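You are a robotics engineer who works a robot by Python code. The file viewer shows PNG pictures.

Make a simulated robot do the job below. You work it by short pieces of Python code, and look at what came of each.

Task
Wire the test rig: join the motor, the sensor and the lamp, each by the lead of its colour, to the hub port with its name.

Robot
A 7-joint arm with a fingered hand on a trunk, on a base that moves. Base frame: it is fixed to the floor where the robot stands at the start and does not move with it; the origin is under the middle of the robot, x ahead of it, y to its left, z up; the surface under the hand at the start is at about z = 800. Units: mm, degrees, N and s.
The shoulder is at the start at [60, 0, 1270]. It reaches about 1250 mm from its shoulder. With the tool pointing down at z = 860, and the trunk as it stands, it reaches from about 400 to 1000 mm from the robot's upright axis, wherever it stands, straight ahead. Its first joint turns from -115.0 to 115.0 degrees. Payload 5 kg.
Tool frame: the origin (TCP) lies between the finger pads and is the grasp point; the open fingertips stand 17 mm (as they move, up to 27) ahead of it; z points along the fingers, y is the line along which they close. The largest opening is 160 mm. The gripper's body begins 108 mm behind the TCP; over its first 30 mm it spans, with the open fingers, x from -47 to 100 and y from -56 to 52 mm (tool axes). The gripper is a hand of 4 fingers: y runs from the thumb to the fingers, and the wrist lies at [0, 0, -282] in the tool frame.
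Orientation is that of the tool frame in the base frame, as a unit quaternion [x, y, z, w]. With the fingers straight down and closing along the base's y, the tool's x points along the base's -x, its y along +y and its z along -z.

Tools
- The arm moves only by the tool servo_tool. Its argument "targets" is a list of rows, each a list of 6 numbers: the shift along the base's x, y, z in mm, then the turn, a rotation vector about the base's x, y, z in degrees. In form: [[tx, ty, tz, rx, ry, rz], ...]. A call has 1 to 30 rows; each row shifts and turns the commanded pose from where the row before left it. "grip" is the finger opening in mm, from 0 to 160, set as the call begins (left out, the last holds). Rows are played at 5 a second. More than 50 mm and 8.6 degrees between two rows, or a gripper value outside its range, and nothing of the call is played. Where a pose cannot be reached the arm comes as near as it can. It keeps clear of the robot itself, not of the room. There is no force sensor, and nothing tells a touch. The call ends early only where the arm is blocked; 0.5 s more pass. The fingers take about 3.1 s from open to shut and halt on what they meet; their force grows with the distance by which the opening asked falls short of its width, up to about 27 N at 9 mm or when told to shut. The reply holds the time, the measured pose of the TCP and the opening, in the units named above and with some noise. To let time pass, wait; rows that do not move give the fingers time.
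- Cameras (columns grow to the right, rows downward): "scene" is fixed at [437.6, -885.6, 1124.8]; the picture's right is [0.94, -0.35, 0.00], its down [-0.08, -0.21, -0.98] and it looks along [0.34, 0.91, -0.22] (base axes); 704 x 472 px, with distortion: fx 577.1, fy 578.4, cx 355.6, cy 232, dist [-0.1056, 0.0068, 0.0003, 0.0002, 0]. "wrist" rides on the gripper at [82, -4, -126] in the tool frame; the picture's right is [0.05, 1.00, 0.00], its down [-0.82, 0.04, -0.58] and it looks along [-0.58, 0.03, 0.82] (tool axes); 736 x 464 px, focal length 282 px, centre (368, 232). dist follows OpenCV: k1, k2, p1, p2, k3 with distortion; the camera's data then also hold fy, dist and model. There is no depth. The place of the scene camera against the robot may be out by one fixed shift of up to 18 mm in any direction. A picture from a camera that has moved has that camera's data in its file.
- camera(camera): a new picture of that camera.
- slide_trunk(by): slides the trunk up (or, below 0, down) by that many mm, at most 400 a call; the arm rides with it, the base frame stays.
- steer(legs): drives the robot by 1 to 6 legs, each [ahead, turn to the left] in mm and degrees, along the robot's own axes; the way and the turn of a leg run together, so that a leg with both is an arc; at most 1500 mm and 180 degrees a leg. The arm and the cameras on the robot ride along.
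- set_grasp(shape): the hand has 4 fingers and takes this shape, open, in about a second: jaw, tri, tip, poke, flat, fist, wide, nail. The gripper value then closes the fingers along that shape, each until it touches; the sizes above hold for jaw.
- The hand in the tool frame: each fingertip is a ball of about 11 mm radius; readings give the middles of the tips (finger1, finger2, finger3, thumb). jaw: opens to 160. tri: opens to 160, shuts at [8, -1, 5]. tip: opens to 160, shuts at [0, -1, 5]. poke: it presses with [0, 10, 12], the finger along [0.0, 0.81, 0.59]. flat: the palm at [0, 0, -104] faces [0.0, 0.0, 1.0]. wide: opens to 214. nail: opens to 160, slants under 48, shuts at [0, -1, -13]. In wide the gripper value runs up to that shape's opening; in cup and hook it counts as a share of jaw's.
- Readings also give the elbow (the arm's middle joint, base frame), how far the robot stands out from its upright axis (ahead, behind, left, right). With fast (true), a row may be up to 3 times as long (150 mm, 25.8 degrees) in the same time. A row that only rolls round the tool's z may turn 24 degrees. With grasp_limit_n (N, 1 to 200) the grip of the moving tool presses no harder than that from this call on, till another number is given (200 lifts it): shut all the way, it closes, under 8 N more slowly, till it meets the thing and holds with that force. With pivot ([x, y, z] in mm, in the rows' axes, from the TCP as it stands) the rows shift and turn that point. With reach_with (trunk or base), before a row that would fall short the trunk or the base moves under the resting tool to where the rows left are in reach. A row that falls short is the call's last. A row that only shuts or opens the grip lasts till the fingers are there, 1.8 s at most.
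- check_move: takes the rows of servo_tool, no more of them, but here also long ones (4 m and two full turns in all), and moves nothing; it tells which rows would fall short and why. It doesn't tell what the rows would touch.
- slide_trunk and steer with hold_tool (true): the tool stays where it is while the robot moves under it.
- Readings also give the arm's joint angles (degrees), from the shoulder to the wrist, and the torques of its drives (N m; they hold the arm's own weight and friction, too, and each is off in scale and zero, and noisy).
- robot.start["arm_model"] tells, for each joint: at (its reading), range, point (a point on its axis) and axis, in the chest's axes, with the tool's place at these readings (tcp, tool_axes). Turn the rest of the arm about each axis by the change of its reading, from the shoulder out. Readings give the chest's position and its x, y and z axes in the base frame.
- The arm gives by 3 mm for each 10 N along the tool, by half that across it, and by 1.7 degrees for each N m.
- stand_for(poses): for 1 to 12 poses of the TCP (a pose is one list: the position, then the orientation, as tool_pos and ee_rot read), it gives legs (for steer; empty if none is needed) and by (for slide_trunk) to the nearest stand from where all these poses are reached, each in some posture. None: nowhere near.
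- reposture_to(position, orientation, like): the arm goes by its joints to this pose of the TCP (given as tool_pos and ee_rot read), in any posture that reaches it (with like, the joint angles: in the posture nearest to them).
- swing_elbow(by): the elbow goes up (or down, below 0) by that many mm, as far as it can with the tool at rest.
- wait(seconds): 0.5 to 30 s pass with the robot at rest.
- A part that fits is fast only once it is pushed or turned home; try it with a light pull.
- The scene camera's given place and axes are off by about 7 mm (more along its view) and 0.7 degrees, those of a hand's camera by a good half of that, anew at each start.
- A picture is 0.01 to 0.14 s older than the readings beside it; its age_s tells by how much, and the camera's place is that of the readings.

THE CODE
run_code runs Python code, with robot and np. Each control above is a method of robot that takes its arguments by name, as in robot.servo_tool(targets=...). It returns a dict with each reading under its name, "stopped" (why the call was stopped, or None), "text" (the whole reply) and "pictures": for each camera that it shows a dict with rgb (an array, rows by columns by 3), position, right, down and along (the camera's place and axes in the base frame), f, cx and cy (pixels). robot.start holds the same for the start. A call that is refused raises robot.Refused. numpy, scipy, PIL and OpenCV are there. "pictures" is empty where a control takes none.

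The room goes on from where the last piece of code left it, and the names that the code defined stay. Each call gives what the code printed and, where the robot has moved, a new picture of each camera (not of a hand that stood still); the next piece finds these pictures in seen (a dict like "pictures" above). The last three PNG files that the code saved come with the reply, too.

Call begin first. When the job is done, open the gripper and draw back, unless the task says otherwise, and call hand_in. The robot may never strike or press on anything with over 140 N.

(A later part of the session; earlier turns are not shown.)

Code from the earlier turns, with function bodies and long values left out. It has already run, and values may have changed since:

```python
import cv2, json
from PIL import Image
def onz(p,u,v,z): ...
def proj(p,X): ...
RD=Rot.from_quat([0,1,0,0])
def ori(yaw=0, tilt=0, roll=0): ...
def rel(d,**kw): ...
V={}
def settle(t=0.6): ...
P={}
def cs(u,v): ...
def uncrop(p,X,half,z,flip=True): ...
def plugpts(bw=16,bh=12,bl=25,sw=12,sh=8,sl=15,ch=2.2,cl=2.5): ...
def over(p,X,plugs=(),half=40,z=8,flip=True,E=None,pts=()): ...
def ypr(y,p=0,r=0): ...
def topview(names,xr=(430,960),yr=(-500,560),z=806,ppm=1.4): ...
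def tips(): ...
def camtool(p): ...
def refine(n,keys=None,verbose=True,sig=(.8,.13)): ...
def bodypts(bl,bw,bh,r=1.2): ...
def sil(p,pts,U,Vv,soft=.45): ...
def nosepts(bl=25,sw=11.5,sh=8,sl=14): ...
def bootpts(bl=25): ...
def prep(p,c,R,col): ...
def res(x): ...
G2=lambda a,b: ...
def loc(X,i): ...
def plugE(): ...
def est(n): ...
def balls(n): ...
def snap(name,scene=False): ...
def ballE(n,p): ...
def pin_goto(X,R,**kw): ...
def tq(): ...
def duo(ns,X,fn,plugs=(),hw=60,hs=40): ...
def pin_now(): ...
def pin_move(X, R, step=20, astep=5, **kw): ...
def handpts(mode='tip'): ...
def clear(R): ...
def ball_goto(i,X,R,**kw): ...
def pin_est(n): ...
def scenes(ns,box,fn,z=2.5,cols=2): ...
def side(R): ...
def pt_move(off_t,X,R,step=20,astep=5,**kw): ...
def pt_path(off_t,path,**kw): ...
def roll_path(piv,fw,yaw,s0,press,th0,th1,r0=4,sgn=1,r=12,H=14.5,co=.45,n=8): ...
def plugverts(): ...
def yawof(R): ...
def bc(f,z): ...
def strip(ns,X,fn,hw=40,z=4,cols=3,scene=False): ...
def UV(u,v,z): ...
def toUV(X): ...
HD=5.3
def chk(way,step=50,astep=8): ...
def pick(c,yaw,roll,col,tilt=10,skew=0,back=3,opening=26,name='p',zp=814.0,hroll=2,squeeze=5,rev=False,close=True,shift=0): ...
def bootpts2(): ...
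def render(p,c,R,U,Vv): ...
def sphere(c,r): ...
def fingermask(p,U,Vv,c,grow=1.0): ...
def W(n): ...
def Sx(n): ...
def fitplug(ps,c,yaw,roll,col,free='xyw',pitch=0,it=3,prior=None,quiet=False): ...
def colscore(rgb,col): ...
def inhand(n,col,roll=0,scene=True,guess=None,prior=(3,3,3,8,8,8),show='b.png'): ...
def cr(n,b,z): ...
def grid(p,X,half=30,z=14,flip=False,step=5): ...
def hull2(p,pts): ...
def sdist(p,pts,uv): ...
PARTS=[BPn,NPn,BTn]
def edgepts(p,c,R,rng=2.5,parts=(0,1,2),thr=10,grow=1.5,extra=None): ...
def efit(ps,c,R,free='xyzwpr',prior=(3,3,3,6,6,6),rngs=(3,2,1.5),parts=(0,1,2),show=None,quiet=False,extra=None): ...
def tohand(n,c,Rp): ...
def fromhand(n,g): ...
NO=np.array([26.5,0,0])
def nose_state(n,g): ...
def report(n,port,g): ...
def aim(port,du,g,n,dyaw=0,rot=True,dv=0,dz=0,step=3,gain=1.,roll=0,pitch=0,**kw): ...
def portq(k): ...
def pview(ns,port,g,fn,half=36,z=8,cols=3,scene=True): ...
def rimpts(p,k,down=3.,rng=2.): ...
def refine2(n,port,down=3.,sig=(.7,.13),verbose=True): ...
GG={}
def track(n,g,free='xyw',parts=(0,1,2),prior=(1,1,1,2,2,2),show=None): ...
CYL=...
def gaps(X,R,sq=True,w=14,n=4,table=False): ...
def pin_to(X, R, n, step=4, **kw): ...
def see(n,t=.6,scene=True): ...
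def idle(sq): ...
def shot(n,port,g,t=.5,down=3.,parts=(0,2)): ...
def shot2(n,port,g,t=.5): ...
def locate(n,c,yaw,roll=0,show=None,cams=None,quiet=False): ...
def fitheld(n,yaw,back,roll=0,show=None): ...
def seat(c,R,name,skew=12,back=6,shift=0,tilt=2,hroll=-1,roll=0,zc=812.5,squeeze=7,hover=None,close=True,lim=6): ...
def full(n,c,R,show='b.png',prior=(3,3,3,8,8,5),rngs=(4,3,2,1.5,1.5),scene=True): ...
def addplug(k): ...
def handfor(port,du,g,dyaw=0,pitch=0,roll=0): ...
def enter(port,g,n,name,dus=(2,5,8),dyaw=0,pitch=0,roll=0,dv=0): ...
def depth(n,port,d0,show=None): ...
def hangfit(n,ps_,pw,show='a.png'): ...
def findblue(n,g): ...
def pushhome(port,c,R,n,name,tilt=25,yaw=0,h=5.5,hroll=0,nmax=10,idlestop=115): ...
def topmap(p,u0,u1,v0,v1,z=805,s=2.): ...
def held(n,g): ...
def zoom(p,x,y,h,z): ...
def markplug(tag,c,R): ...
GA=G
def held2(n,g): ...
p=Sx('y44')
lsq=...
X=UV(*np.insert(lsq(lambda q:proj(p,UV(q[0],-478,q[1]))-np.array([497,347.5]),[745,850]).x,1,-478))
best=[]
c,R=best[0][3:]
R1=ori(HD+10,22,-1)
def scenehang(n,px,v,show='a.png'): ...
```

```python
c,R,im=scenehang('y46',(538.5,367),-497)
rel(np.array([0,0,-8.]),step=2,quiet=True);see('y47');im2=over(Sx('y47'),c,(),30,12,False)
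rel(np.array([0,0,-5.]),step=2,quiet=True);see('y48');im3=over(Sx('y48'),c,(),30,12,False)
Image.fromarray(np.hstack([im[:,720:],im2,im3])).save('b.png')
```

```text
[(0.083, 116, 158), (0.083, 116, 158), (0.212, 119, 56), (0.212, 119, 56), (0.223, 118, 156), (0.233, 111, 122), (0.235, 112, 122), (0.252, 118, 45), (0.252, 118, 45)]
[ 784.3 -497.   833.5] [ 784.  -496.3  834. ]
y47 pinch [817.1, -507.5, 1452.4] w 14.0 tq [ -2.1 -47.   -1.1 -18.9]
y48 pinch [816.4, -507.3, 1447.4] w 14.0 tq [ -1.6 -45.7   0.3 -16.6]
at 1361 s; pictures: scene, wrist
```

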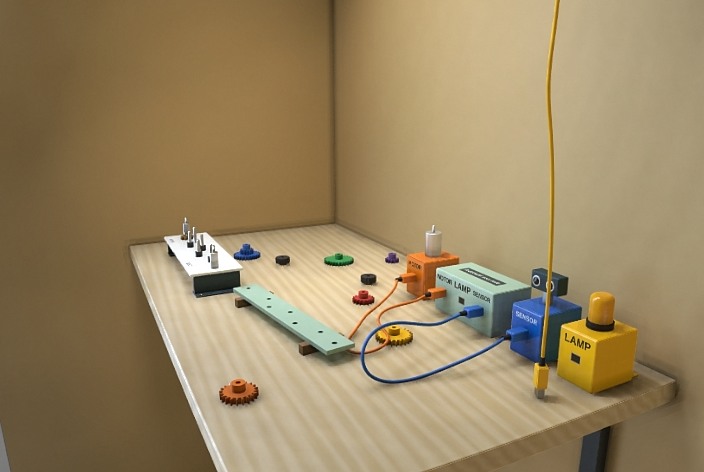

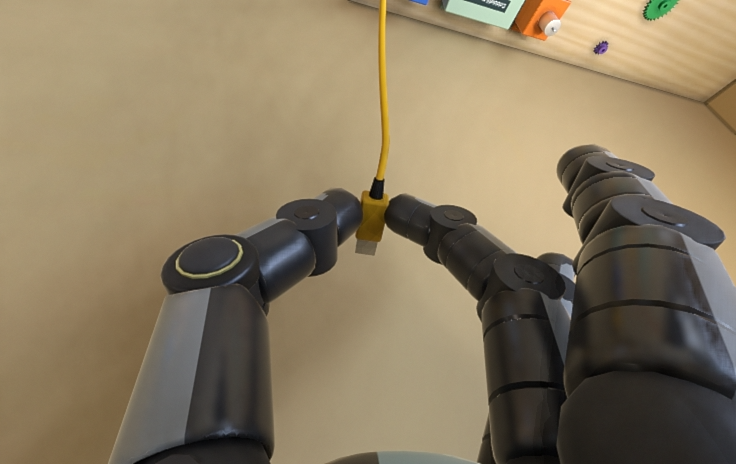

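View /workdir/runs/start0/b.png

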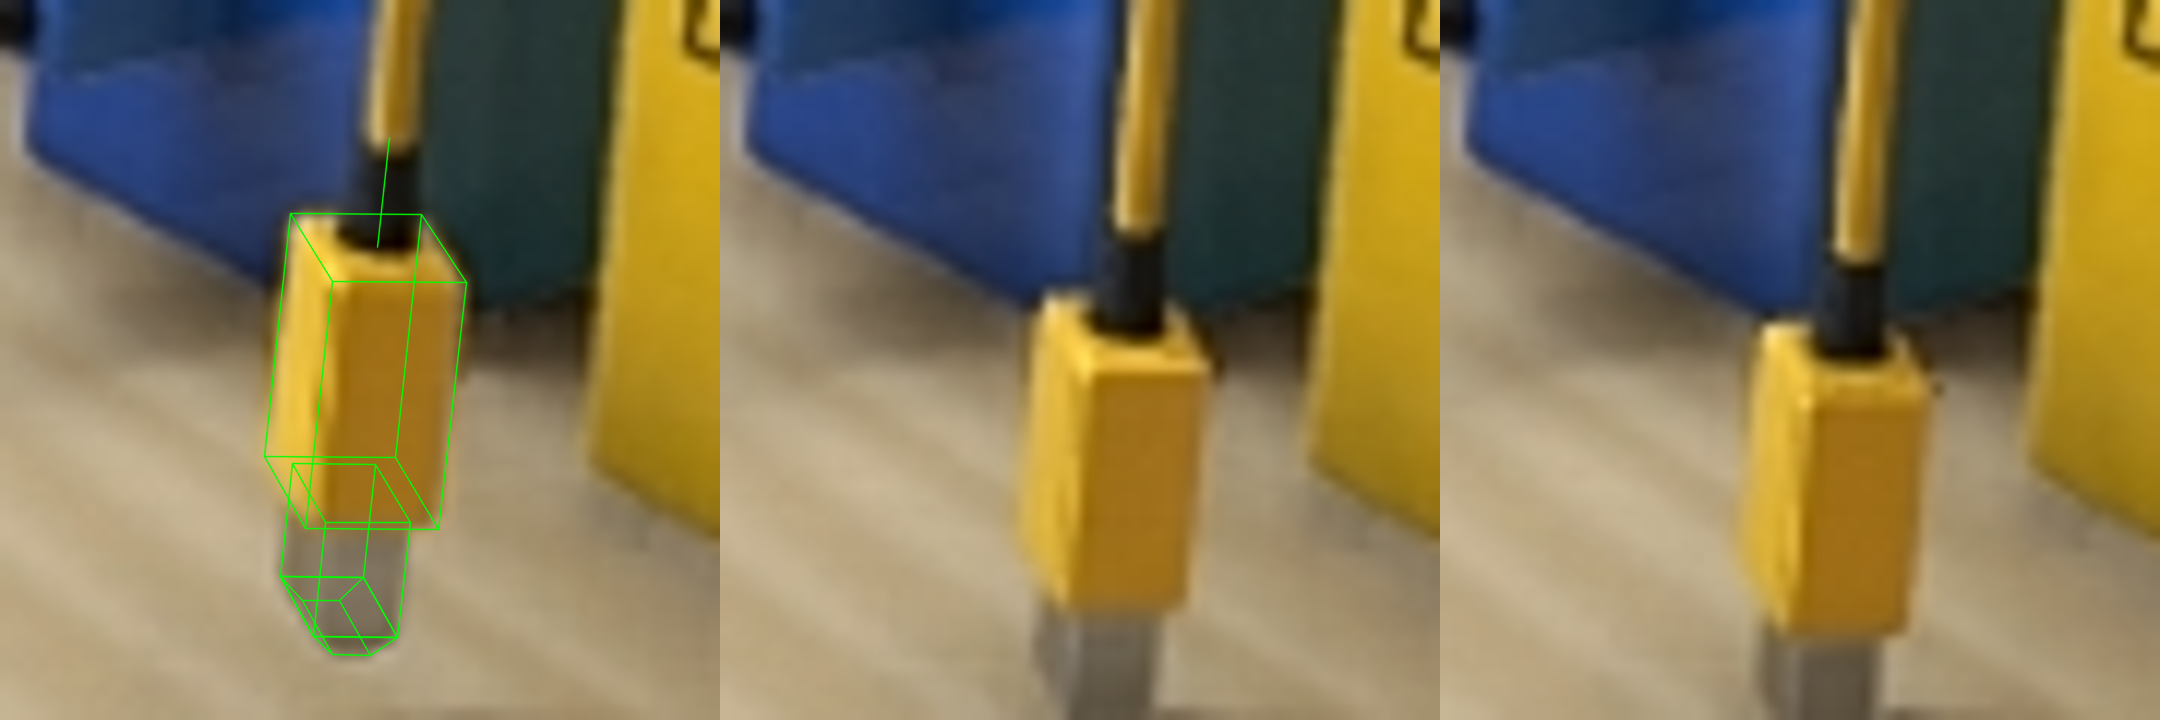

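```python
print(toUV(onz(Sx('y48'),539.5,397,803)))
a=np.radians(-16);d=-np.array([np.cos(a),np.sin(a),0]);X0=pin_now();ims=[zoom(Sx('y48'),520,378,40,6)]
for i,(s,z) in enumerate(((45,-10),(95,-38),(135,-66))):
    pin_move(X0+d*s+[0,0,z],ori(HD+10,22-5*(i+1),-1),step=6);n='y49%d'%i;see(n);ims.append(zoom(Sx(n),520,378,40,6))
held(n,GA)
Image.fromarray(np.hstack(ims)).save('a.png')
```

```text
[ 778.9 -508.   803. ]
t 1362.7 pos [ 814.6 -416.8 1442. ] err [ 1.4 -1.3 -2. ] rot err [ 0.1 -0.6  0.1] w 14.0 q [  36.2   38.2    7.2   48.1    7.5   81.  -136.9] 
y490 pinch [775.0, -490.2, 1438.1] w 14.0 tq [ -2.9 -42.9  -2.2 -16.6]
t 1366.3 pos [ 766.5 -401.3 1411.8] err [ 0.9  0.3 -4.3] rot err [ 0.1 -0.6  0.2] w 14.0 q [  36.1   32.6    6.3   60.3    5.1   77.9 -137.3] 
y491 pinch [727.9, -471.1, 1408.2] w 14.0 tq [ -2.5 -41.1  -1.  -18.1]
t 1369.2 pos [ 728.5 -391.7 1384.1] err [ 0.9 -1.2 -4. ] rot err [ 0.  -0.7  0.3] w 14.0 q [  35.3   29.3    5.3   68.6    2.2   76.1 -136.9] 
y492 pinch [690.3, -456.3, 1380.7] w 14.0 tq [ -1.6 -37.7  -2.4 -17.1]
y492 slip [ 1.6  0.5 -0.1] rot [0.3 0.1 4.3] w 14.0
at 1370 s; pictures: scene, wrist, a.png
```

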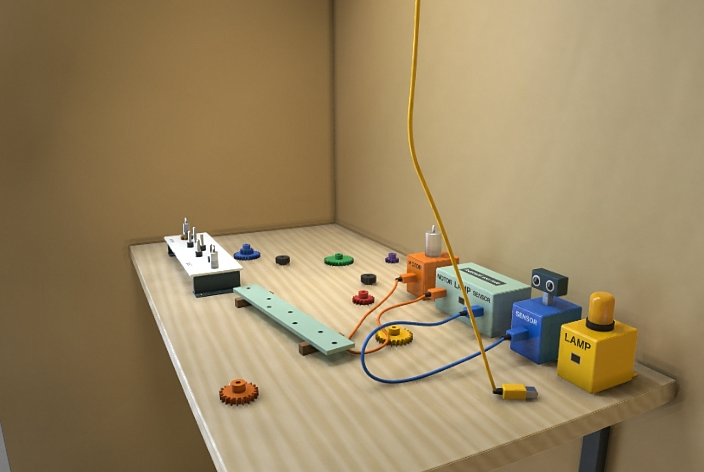

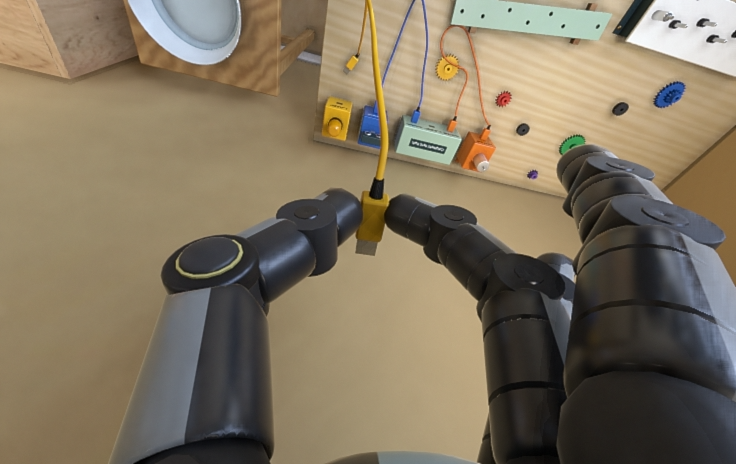

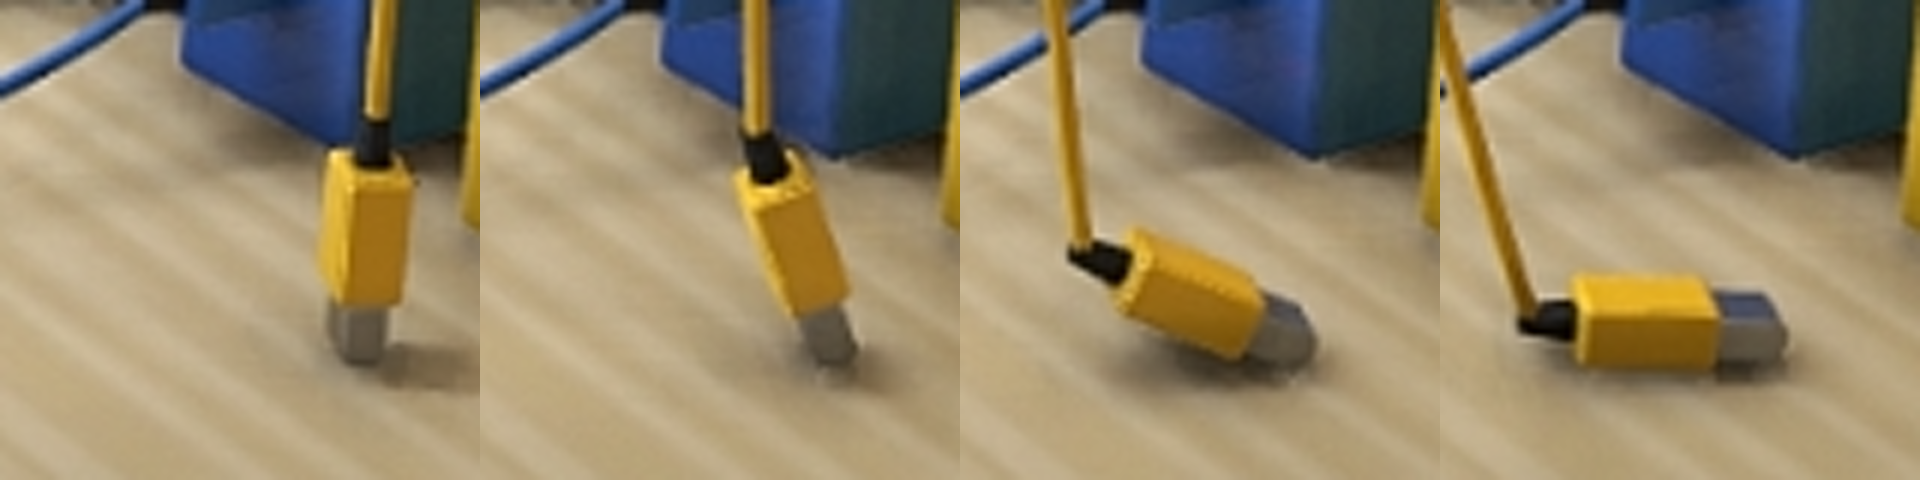

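```python
cB,RB=efit([W('y492'),Sx('y492')],np.r_[onz(Sx('y492'),514,391,809.2)[:2],809.2],ypr(-20),'xyw',prior=(5,5,5,10,10,10),rngs=(3,2,1.5))
pin_move(UV(660,-462,1280),ori(HD+5,3,-1),step=10,astep=2)
pin_move(UV(690,-470,1150),ori(-22,2,-1),step=9,astep=2);see('y50',1.0)
g0=held('y50',GA)
G=full('y50',*fromhand('y50',(np.array([-7.4,-.3,12.3]),RD.inv()*ypr(-6,0,2.6))),prior=(1.5,1.5,1.5,4,4,3),rngs=(3,2,1.5),show='b.png')
print(G[0],(RD*G[1]).as_euler('ZYX',degrees=True))
```

```text
efit uv [752.98, -492.9, 809.2] ypr [-24.6, 0.0, 0.0] n [63, 121] med 0.2
t 1372.6 pos [ 699.2 -398.5 1281.7] err [-0.2 -0.4 -3.5] rot err [-0.  -0.6  0.2] w 14.0 q [  34.7   30.3    3.4   79.6   -0.2   66.7 -132.5] 
t 1376.5 pos [ 730.7 -403.6 1152.7] err [ 0.  -0.4 -2.5] rot err [-0.2 -0.4  0.3] w 14.0 q [  28.3   39.4   -3.9   80.7    2.2   57.3 -100.7] 
y50 pinch [691.3, -470.9, 1148.6] w 14.0 tq [ -2.7 -43.4  -3.5 -15.3]
y50 slip [1.2 0.5 0. ] rot [-0.1  0.1  4.3] w 14.0
efit uv [696.65, -472.95, 1144.32] ypr [-27.5, -1.7, 2.5] n [166, 57] med 0.21
pinch in plug [-5.5 -1.   4.5] skew 5.8 balls [[-7.6, 15.4, 3.3], [-3.7, -18.3, 7.9]]
[-5.5 -0.3  9.7] [-5.8  0.9  3.2]
at 1378 s; pictures: scene, wrist, b.png
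```

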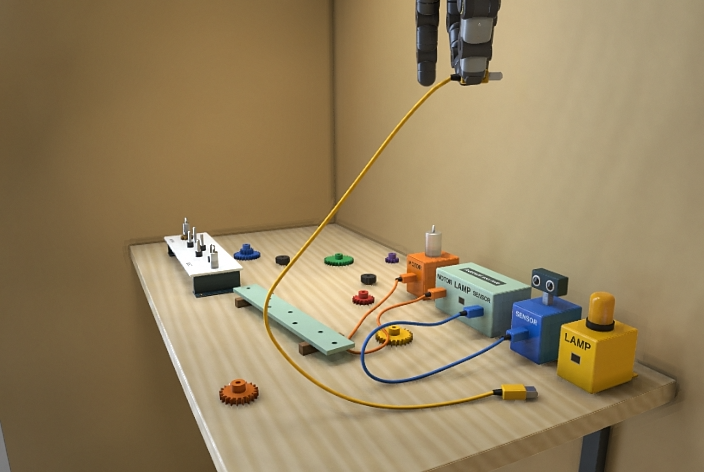

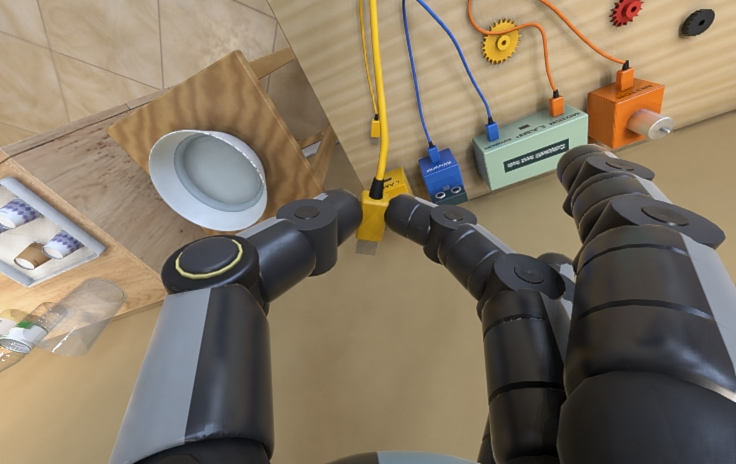

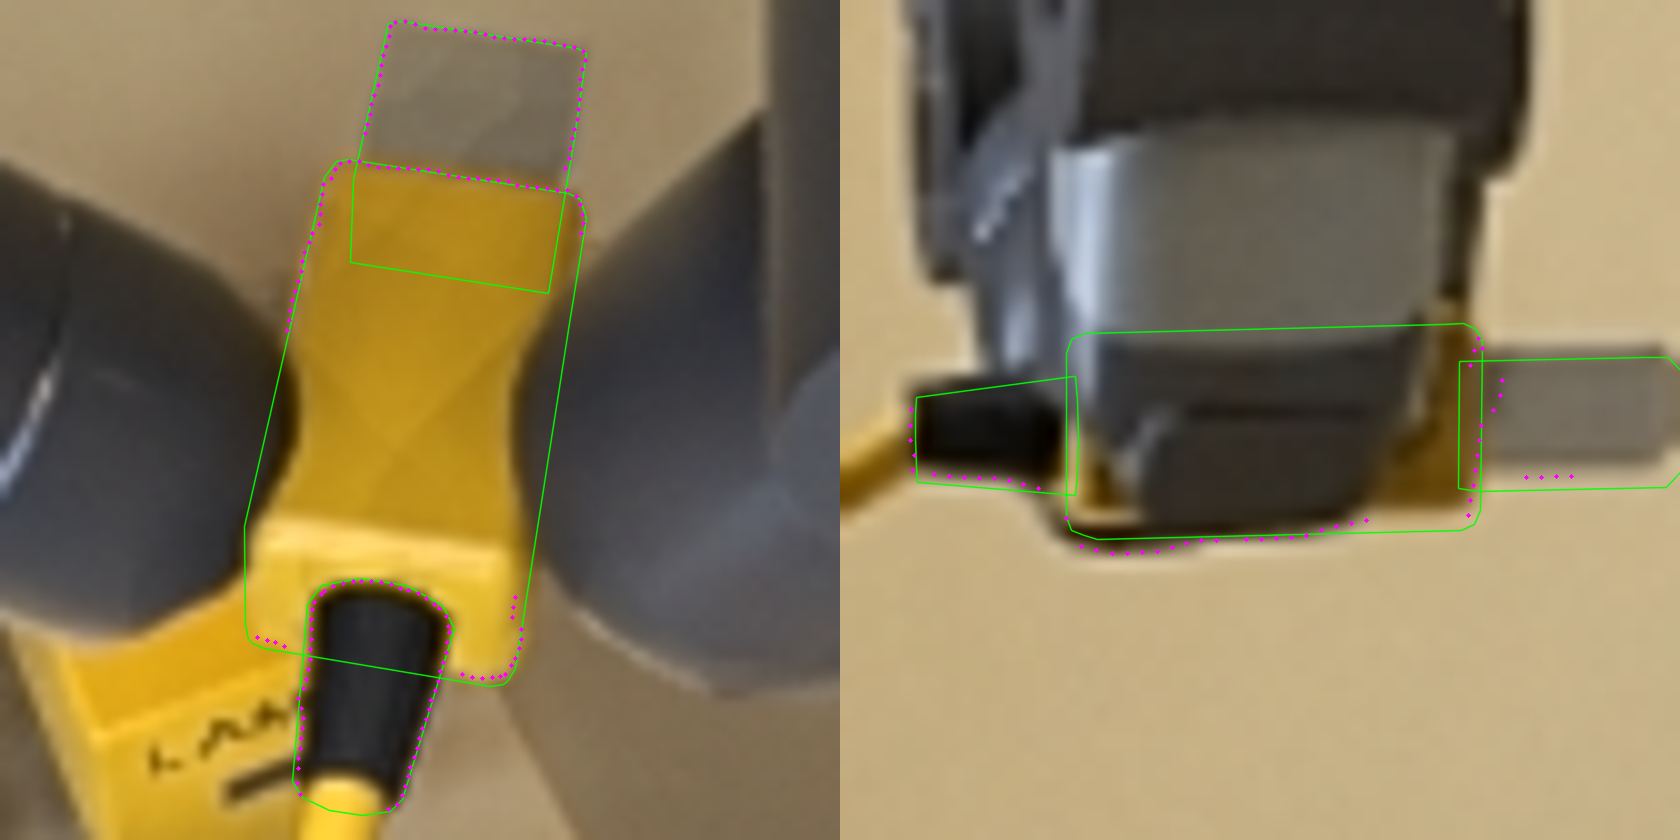

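```python
for k in V:
    try:
        q=toUV(pin_est(k))
        if 1000<q[2]<1120 and q[1]<-380 and k[0] in 'abc': print(k,np.round(q,1),np.round((est(k)[1]*RD.inv()).as_euler('ZYX',degrees=True),1))
    except Exception as e: pass
print(toUV(onz(W('y50'),362,2,806)),toUV(onz(Sx('y50'),400,408,805)))
```

```text
b38 [ 619.7 -479.9 1109.7] [-30.   -3.2   1.9]
b56 [ 701.1 -462.1 1037.6] [15.5 -2.4 -1. ]
b64 [ 594.9 -450.8 1108.8] [-24.8  -2.3  -1.2]
b65 [ 613.4 -440.5 1008.7] [-24.9  -2.3  -1.2]
c34 [ 703.4 -441.2 1056.6] [-27.9  -1.4   2.8]
[ 600.4 -446.5  806. ] [ 628.1 -458.5  805. ]
at 1378 s; pictures: none, as the robot has not moved
```

```python
def gshow(g): return (np.round(g[0],1).tolist(),np.round((RD*g[1]).as_euler('ZYX',degrees=True),1).tolist())
COL='b'
for n,k in (('c34','c37'),('b64','b64'),('b65','b64')):
    g=GG[k]
    c,R=efit([W(n),Sx(n)],*fromhand(n,g),prior=(1.5,1.5,1.5,4,4,3),rngs=(3,2,1.5),quiet=True);g2=tohand(n,c,R)
    c,R=efit([W(n)],c,R,prior=(5,5,5,.3,.3,3),rngs=(2,1.5,1.5),quiet=True);g1=tohand(n,c,R)
    c,R=efit([W(n)],*fromhand(n,g2),'xyzw',prior=(5,5,5,3,3,3),rngs=(2,1.5,1.5),parts=(1,2),quiet=True);g3=tohand(n,c,R)
    print(n,'joint',gshow(g2),'wrist',gshow(g1),'nose+boot',gshow(g3))
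COL='y'
for n in ('y50','y492'):
    g2=G
    c,R=efit([W(n)],*fromhand(n,g2),'xyzw',prior=(5,5,5,3,3,3),rngs=(2,1.5,1.5),quiet=True);g1=tohand(n,c,R)
    c,R=efit([W(n)],*fromhand(n,g2),'xyzw',prior=(5,5,5,3,3,3),rngs=(2,1.5,1.5),parts=(1,2),quiet=True);g3=tohand(n,c,R)
    print(n,'wrist',gshow(g1),'nose+boot',gshow(g3))
```

```text
c34 joint ([-5.0, -2.5, 11.7], [-7.1, 1.9, -2.5]) wrist ([-6.3, -2.4, 13.5], [-6.7, 1.4, 0.4]) nose+boot ([-5.1, -2.4, 12.0], [-7.0, 1.9, -2.4])
b64 joint ([-4.9, -1.5, 11.6], [-7.4, 3.2, 3.1]) wrist ([-6.4, -1.5, 13.7], [-7.5, 2.3, 3.9]) nose+boot ([-4.5, -1.5, 11.2], [-7.3, 3.2, 3.1])
b65 joint ([-4.5, -1.5, 11.1], [-7.5, 3.3, 3.8]) wrist ([-6.5, -1.5, 13.9], [-7.5, 2.3, 4.0]) nose+boot ([-4.7, -1.5, 11.5], [-7.4, 3.3, 3.8])
y50 wrist ([-6.5, -0.3, 11.0], [-5.7, 0.9, 3.2]) nose+boot ([-5.9, -0.4, 10.4], [-5.7, 0.9, 3.2])
y492 wrist ([-7.2, -0.3, 11.7], [-5.8, 0.9, 3.2]) nose+boot ([-5.7, -0.4, 10.0], [-5.8, 0.9, 3.2])
at 1378 s; pictures: none, as the robot has not moved
```

```python
G=(np.array([-5.7,-.35,10.05]),RD.inv()*ypr(-5.7,.9,3.2));print(gshow(G))
for k in [k for k in CYL if k.startswith('ply')]: del CYL[k]
markplug('ply2',cB,RB)
for dyaw in (0,3,5):
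  for pitch in (0,-2):
    for roll in (0,2.5):
        X,R=handfor('hL',8.5,G,dyaw,pitch,roll)
        print(dyaw,pitch,roll,np.round(toUV(X),1),gaps(X,R,True,14,n=4),'open',gaps(X,R,False,23,n=2))
```

```text
([-5.7, -0.4, 10.0], [-5.7, 0.9, 3.2])
0 0 0 [ 808.6 -286.7  841.8] [(-7.6, 'iFd', 'Mbox'), (-5.3, 'iF', 'Mbox'), (-5.1, 'iFm', 'Mbox'), (-3.5, 'iF', 'Mbox')] open [(-3.5, 'iF', 'Mbox'), (-1.3, 'iFd', 'Mbox')]
0 0 2.5 [ 808.6 -286.9  841.8] [(-6.4, 'iFd', 'Mbox'), (-5.2, 'iF', 'Mbox'), (-5.1, 'iFm', 'Mbox'), (-3.5, 'iF', 'Mbox')] open [(-3.5, 'iF', 'Mbox'), (1.1, 'th', 'plughS')]
0 -2 0 [ 808.4 -286.7  840.7] [(-6.9, 'iFd', 'Mbox'), (-5.2, 'iF', 'Mbox'), (-4.8, 'iFm', 'Mbox'), (-2.9, 'iF', 'Mbox')] open [(-2.9, 'iF', 'Mbox'), (-1.0, 'iFd', 'Mbox')]
0 -2 2.5 [ 808.4 -286.9  840.7] [(-5.8, 'iFd', 'Mbox'), (-5.0, 'iF', 'Mbox'), (-4.7, 'iFm', 'Mbox'), (-2.7, 'iF', 'Mbox')] open [(-2.7, 'iF', 'Mbox'), (1.1, 'th', 'plughS')]
3 0 0 [ 808.7 -288.4  841.8] [(-3.3, 'iFd', 'Mbox'), (-0.5, 'iF', 'Mbox'), (0.4, 'iFm', 'plugM'), (0.8, 'iFm', 'Mbox')] open [(-0.1, 'th', 'plughS'), (0.9, 'iF', 'plugM')]
3 0 2.5 [ 808.7 -288.6  841.8] [(-2.5, 'iFd', 'Mbox'), (-0.5, 'iF', 'Mbox'), (0.8, 'iFm', 'Mbox'), (2.2, 'iFm', 'plugM')] open [(-0.5, 'th', 'plughS'), (1.9, 'thD', 'hub')]
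3 -2 0 [ 808.5 -288.4  840.7] [(-2.4, 'iFd', 'Mbox'), (-0.5, 'iF', 'Mbox'), (0.3, 'fD', 'plughM'), (0.3, 'iF', 'plugM')] open [(-0.2, 'th', 'plughS'), (0.2, 'fD', 'plughM')]
3 -2 2.5 [ 808.5 -288.6  840.7] [(-1.6, 'iFd', 'Mbox'), (-0.3, 'iF', 'Mbox'), (1.2, 'iFm', 'Mbox'), (2.0, 'fD', 'plughM')] open [(-0.5, 'th', 'plughS'), (1.9, 'fD', 'plughM')]
5 0 0 [ 808.8 -289.5  841.8] [(-0.0, 'iFd', 'Mbox'), (0.9, 'iF', 'plugM'), (1.1, 'iFm', 'plugM'), (1.5, 'thD', 'hub')] open [(-1.1, 'th', 'plughS'), (0.6, 'thD', 'hub')]
5 0 2.5 [ 808.8 -289.7  841.8] [(0.6, 'iFd', 'Mbox'), (1.3, 'thD', 'hub'), (2.8, 'iFm', 'plugM'), (2.9, 'iF', 'Mbox')] open [(-1.4, 'th', 'plughS'), (0.5, 'thD', 'hub')]
5 -2 0 [ 808.6 -289.5  840.7] [(0.3, 'iF', 'plugM'), (0.9, 'iFd', 'Mbox'), (1.0, 'fD', 'plughM'), (1.2, 'iFm', 'plugM')] open [(-1.2, 'th', 'plughS'), (0.3, 'iF', 'plugM')]
5 -2 2.5 [ 808.7 -289.7  840.7] [(1.5, 'iFd', 'Mbox'), (2.4, 'thD', 'hub'), (2.7, 'iFm', 'plugM'), (2.7, 'fD', 'plughM')] open [(-1.5, 'th', 'plughS'), (1.5, 'thD', 'hub')]
at 1378 s; pictures: none, as the robot has not moved
```

```python
pin_move(UV(690,-475,1150),ori(HD+14,2,0),step=9,astep=2.5);see('y51')
pin_move(UV(700,-470,1030),ori(HD+14,2,0),step=8,astep=2);see('y52');held('y52',G)
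Image.fromarray(np.hstack([cv2.resize(Sx(n)['rgb'][60:472,160:560],None,fx=2,fy=2,interpolation=cv2.INTER_CUBIC) for n in('y51','y52')])).save('a.png')
```

```text
t 1381.4 pos [ 731.3 -408.4 1152.6] err [ 0.9 -0.  -2.6] rot err [ 0.  -0.7  0.1] w 14.0 q [  36.8   40.2    7.5   79.6   -3.3   58.6 -138.8] 
y51 pinch [690.7, -474.6, 1148.2] w 14.0 tq [ -2.1 -42.1  -0.7 -15.9]
t 1385.5 pos [ 739.5 -401.7 1032.3] err [-0.4  0.8 -2.9] rot err [ 0.  -0.7 -0.1] w 14.0 q [  36.    47.8    7.4   82.    -4.7   48.7 -137.3] 
y52 pinch [700.9, -468.8, 1029.3] w 14.0 tq [ -1.8 -45.4  -0.9 -13.9]
y52 slip [ 0.1 -0.  -0. ] rot [0.  0.  0.4] w 14.0
at 1386 s; pictures: scene, wrist, a.png
```

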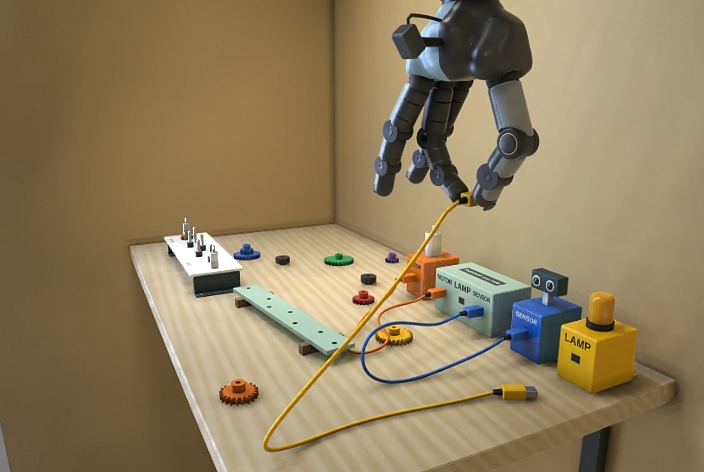

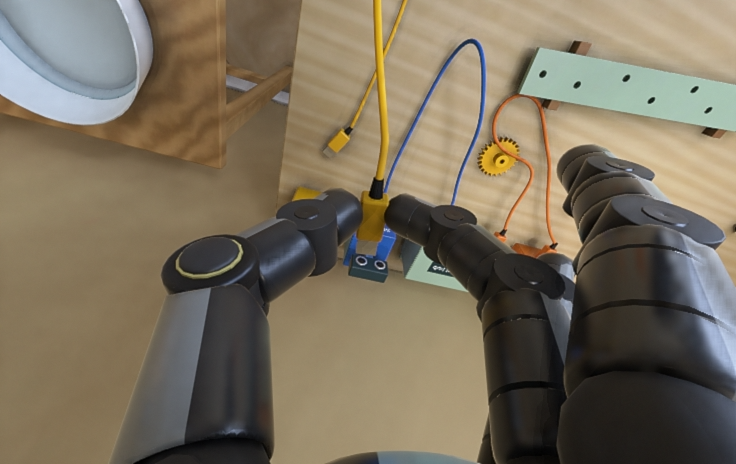

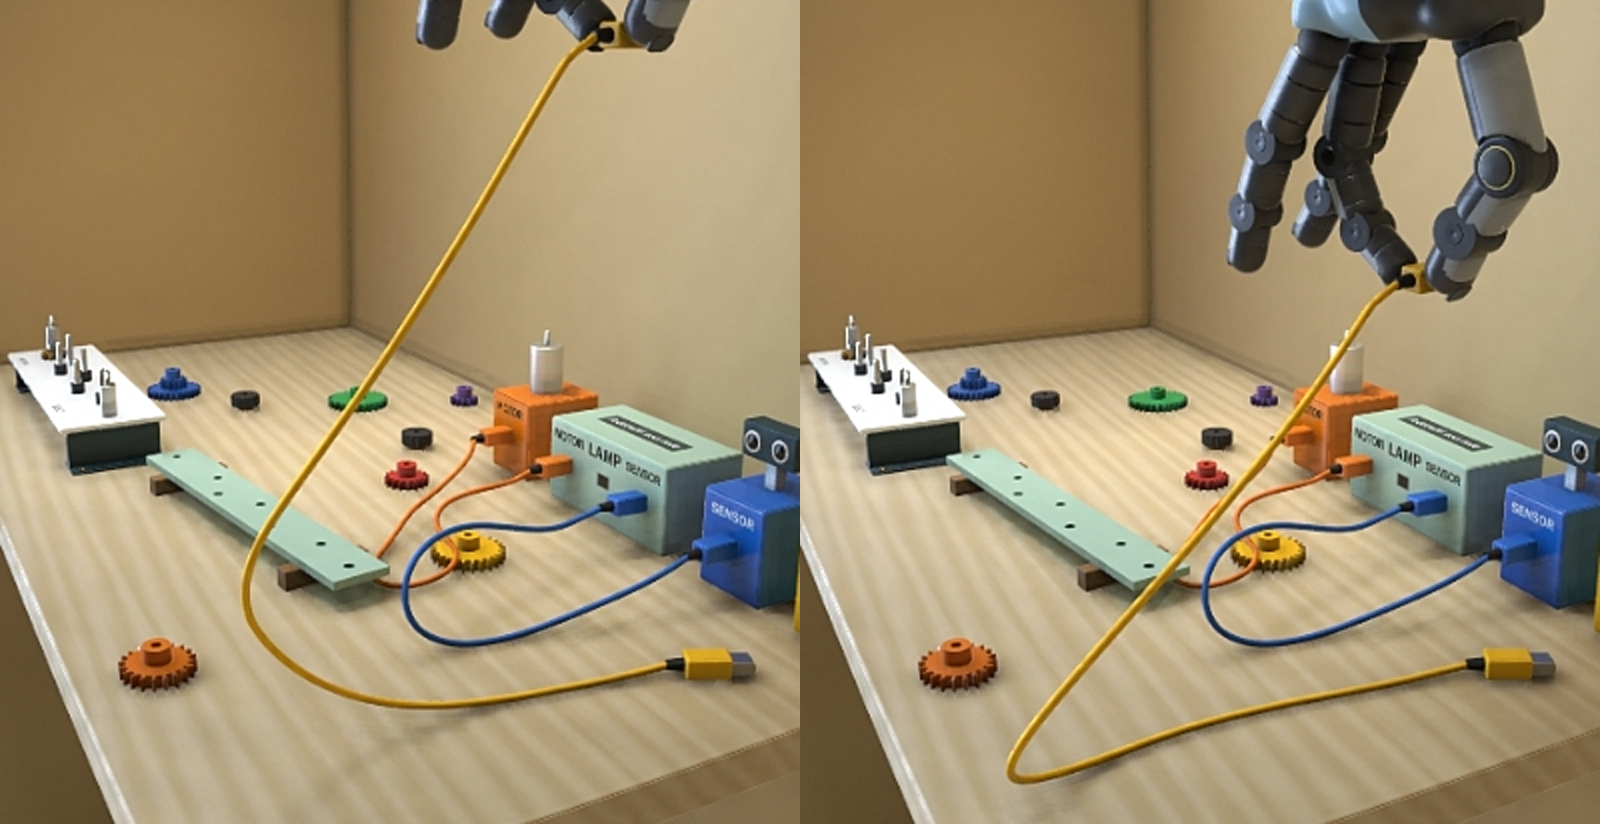

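```python
kw=dict(dyaw=4.5,pitch=-2,roll=2.5)
X,R=handfor('hL',-25,G,**kw);print(toUV(X),(R*RD.inv()).as_euler('ZYX',degrees=True))
pin_move(UV(745,-385,975),R,step=8,astep=2);see('y53')
pin_move(np.r_[X[:2],905],R,step=7,astep=2);see('y54');held('y54',G)
Image.fromarray(np.hstack([cv2.resize(Sx(n)['rgb'][160:472,180:580],None,fx=2.2,fy=2.2,interpolation=cv2.INTER_CUBIC) for n in('y53','y54')])).save('b.png')
```

```text
[ 775.1 -289.5  840.7] [15.5 -2.8 -1. ]
t 1389.4 pos [ 776.8 -314.   978.1] err [-0.  -0.4 -2.1] rot err [ 0.3 -0.5  0.4] w 14.0 q [  27.5   50.4    5.1   84.8   -3.6   41.9 -127.6] 
y53 pinch [746.5, -385.5, 973.9] w 14.0 tq [ -2.7 -46.2  -0.9 -12.7]
t 1394.4 pos [ 798.1 -214.5  908.1] err [ 0.1  1.2 -2.1] rot err [ 0.3 -0.5  0.4] w 14.0 q [  19.7   54.8    4.5   86.7   -4.4   35.4 -119.6] 
y54 pinch [776.6, -290.6, 903.8] w 14.0 tq [ -2.2 -47.   -2.  -12.8]
y54 slip [-0.  0.  0.] rot [0.  0.  0.5] w 14.0
at 1395 s; pictures: scene, wrist, b.png
```

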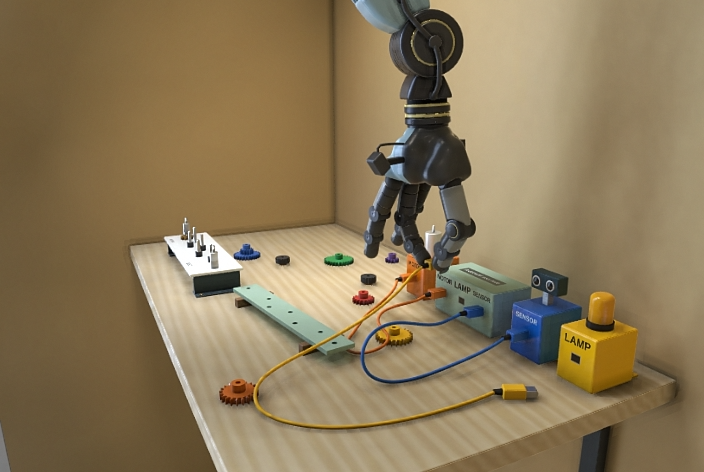

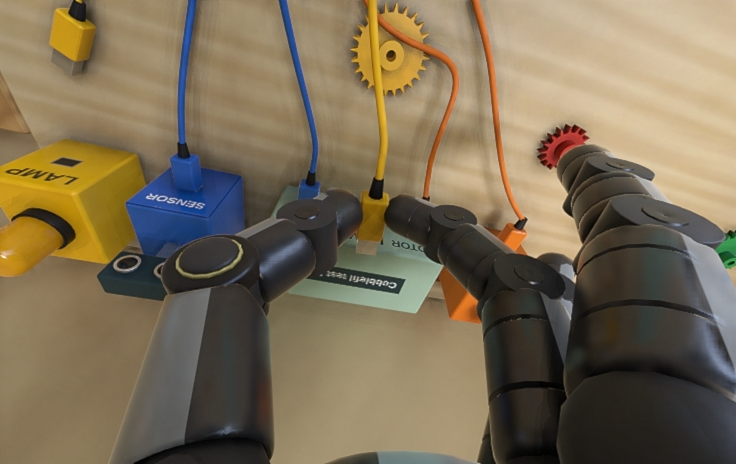

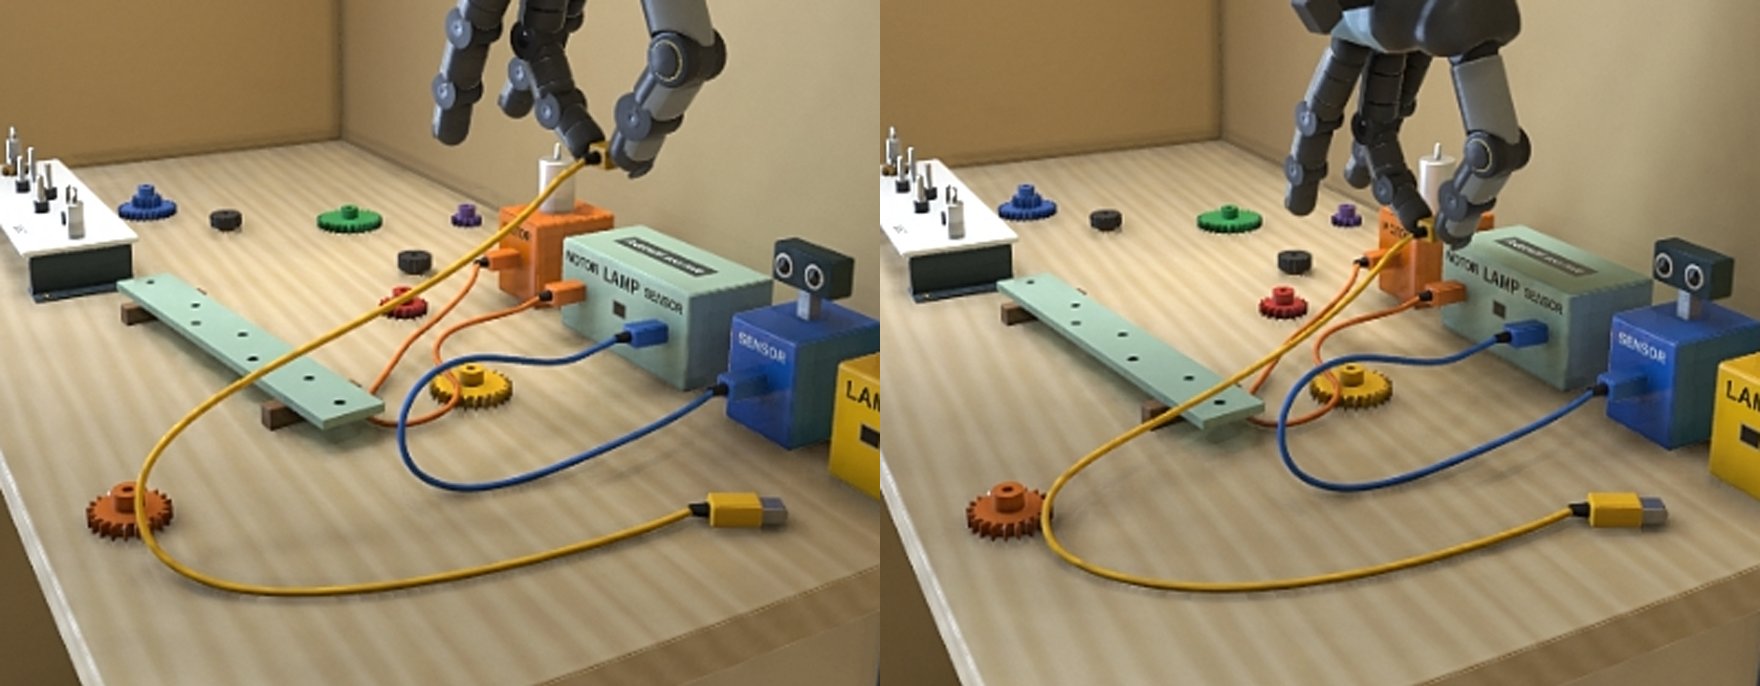

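```python
for z in (805,815,830): print(z,toUV(onz(Sx('y54'),256,397,z)))
X,R=handfor('hL',-20,G,**kw)
pin_to(np.r_[X[:2],868],R,'y54',step=6);see('y55')
pin_to(X,R,'y55',step=5);shot('y56','hL',G)
aim('hL',-12,G,'y56',**kw);shot('y57','hL',G)
pview(['y56','y57'],'hL',G,'a.png',z=8)
```

```text
805 [ 497.5 -368.   805. ]
815 [ 492.7 -385.6  815. ]
830 [ 485.5 -412.1  830. ]
t 1396.7 pos [ 801.9 -213.5  872.5] err [ 0.5  0.6 -1.9] rot err [ 0.3 -0.4  0.4] w 14.0 q [  18.8   58.1    3.4   85.3   -3.1   33.5 -120.5] 
y55 pinch [779.8, -288.6, 867.3] w 14.0 tq [ -2.3 -47.6  -2.1 -11.6]
t 1399.1 pos [ 801.9 -215.1  845. ] err [ 0.  -0.1 -2.7] rot err [ 0.3 -0.4  0.4] w 14.0 q [  18.9   60.6    3.4   84.3   -3.4   32.  -120.3] 
y56 nose-port [-19.36, 0.22, 0.06] ypr [4.8, -2.4, 2.8]
     slip [0.02, 0.19] 1.3 tq [ -2.1 -47.1  -1.2 -10.8] w 14.0
t 1400.6 pos [ 809.8 -214.6  844.4] err [ 0.5 -0.3 -3.5] rot err [ 0.2 -0.6  0.2] w 14.0 q [  18.    61.1    2.9   82.8   -3.5   33.  -119.3] 
y57 nose-port [-12.04, -0.21, 0.89] ypr [4.3, -2.3, 2.4]
     slip [-0.05, 0.23] 1.3 tq [ -2.  -49.3  -1.2 -11.3] w 14.0
at 1401 s; pictures: scene, wrist, a.png
```

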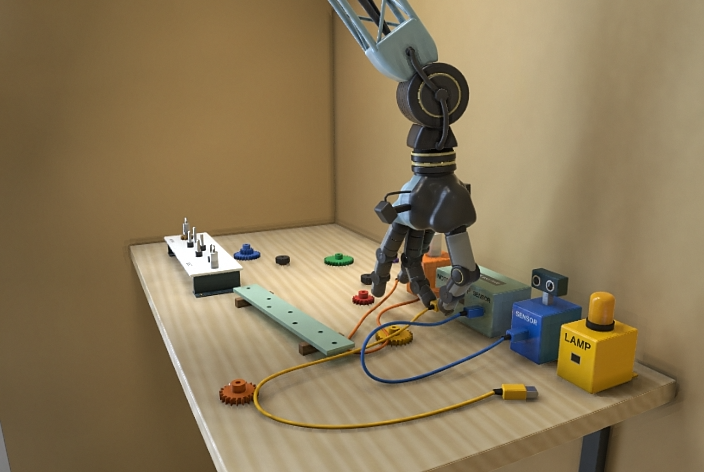

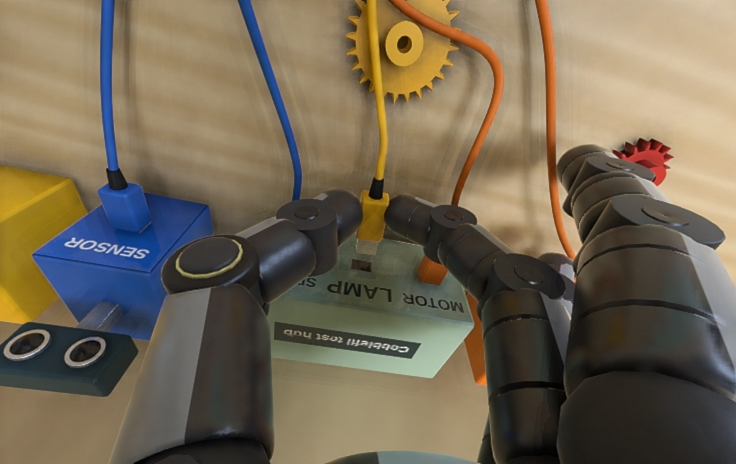

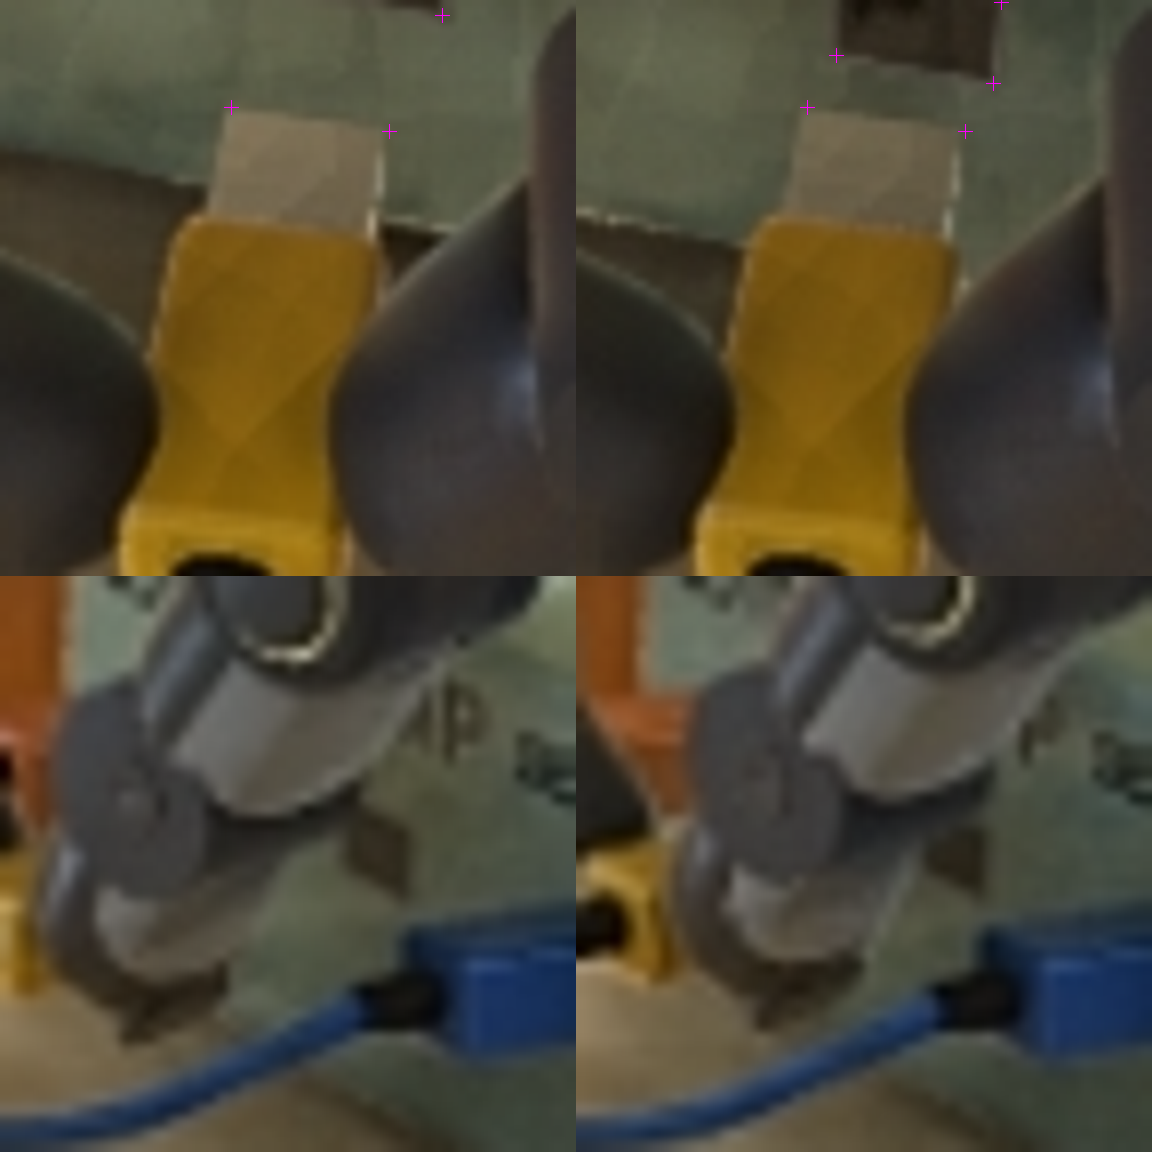

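```python
G=track('y57',G,'xyw',(0,1,2));print(gshow(G))
for n in ('y56','y57'):
    c0,R0=fromhand(n,G)
    c,R=efit([W(n),Sx(n)],c0,R0,'xyzw',prior=(3,3,3,3,3,3),rngs=(3,2,1.5),show='b.png',quiet=True)
    print(n,'hand-based',np.round(toUV(c0+R0.apply(NO))-toUV(P['hL']),2),'joint',np.round(toUV(c+R.apply(NO))-toUV(P['hL']),2))
    c,R=efit([Sx(n)],c0,R0,'z',prior=(3,3,3,3,3,3),rngs=(3,2,1.5),quiet=True,parts=(2,));print('  scene boot dz',round(c[2]-c0[2],2))
aim('hL',-7,G,'y57',**kw);shot('y58','hL',G)
print(np.round(Sx('y58')['rgb'][385:402,218:260].astype(float).mean((0,1))),np.abs(Sx('y58')['rgb'][375:408,216:250].astype(float)-Sx('ov1')['rgb'][375:408,216:250]).mean())
Image.fromarray(np.hstack([zoom(Sx(n),245,392,30,10) for n in('ov1','y54','y58')])).save('a.png')
```

```text
([-5.6, -0.2, 10.0], [-5.0, 0.9, 3.2])
y56 hand-based [-19.5   0.6   0.1] joint [-19.3   0.6  -0.2]
  scene boot dz 2.07
y57 hand-based [-12.2   0.2   0.9] joint [-12.1   0.2   0.8]
  scene boot dz 1.41
t 1401.9 pos [ 815.6 -214.1  844.5] err [ 1.1 -0.4 -2.7] rot err [ 0.1 -0.9  0.3] w 14.0 q [  17.8   61.5    2.8   81.8   -3.4   33.5 -118.7] 
y58 nose-port [-6.88, -0.18, 0.22] ypr [4.6, -2.3, 2.2]
     slip [0.27, 0.06] 0.5 tq [ -2.3 -49.6  -2.  -11.5] w 14.0
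[122.  69.  31.] 11.878787878787879
at 1402 s; pictures: scene, wrist, b.png, a.png
```

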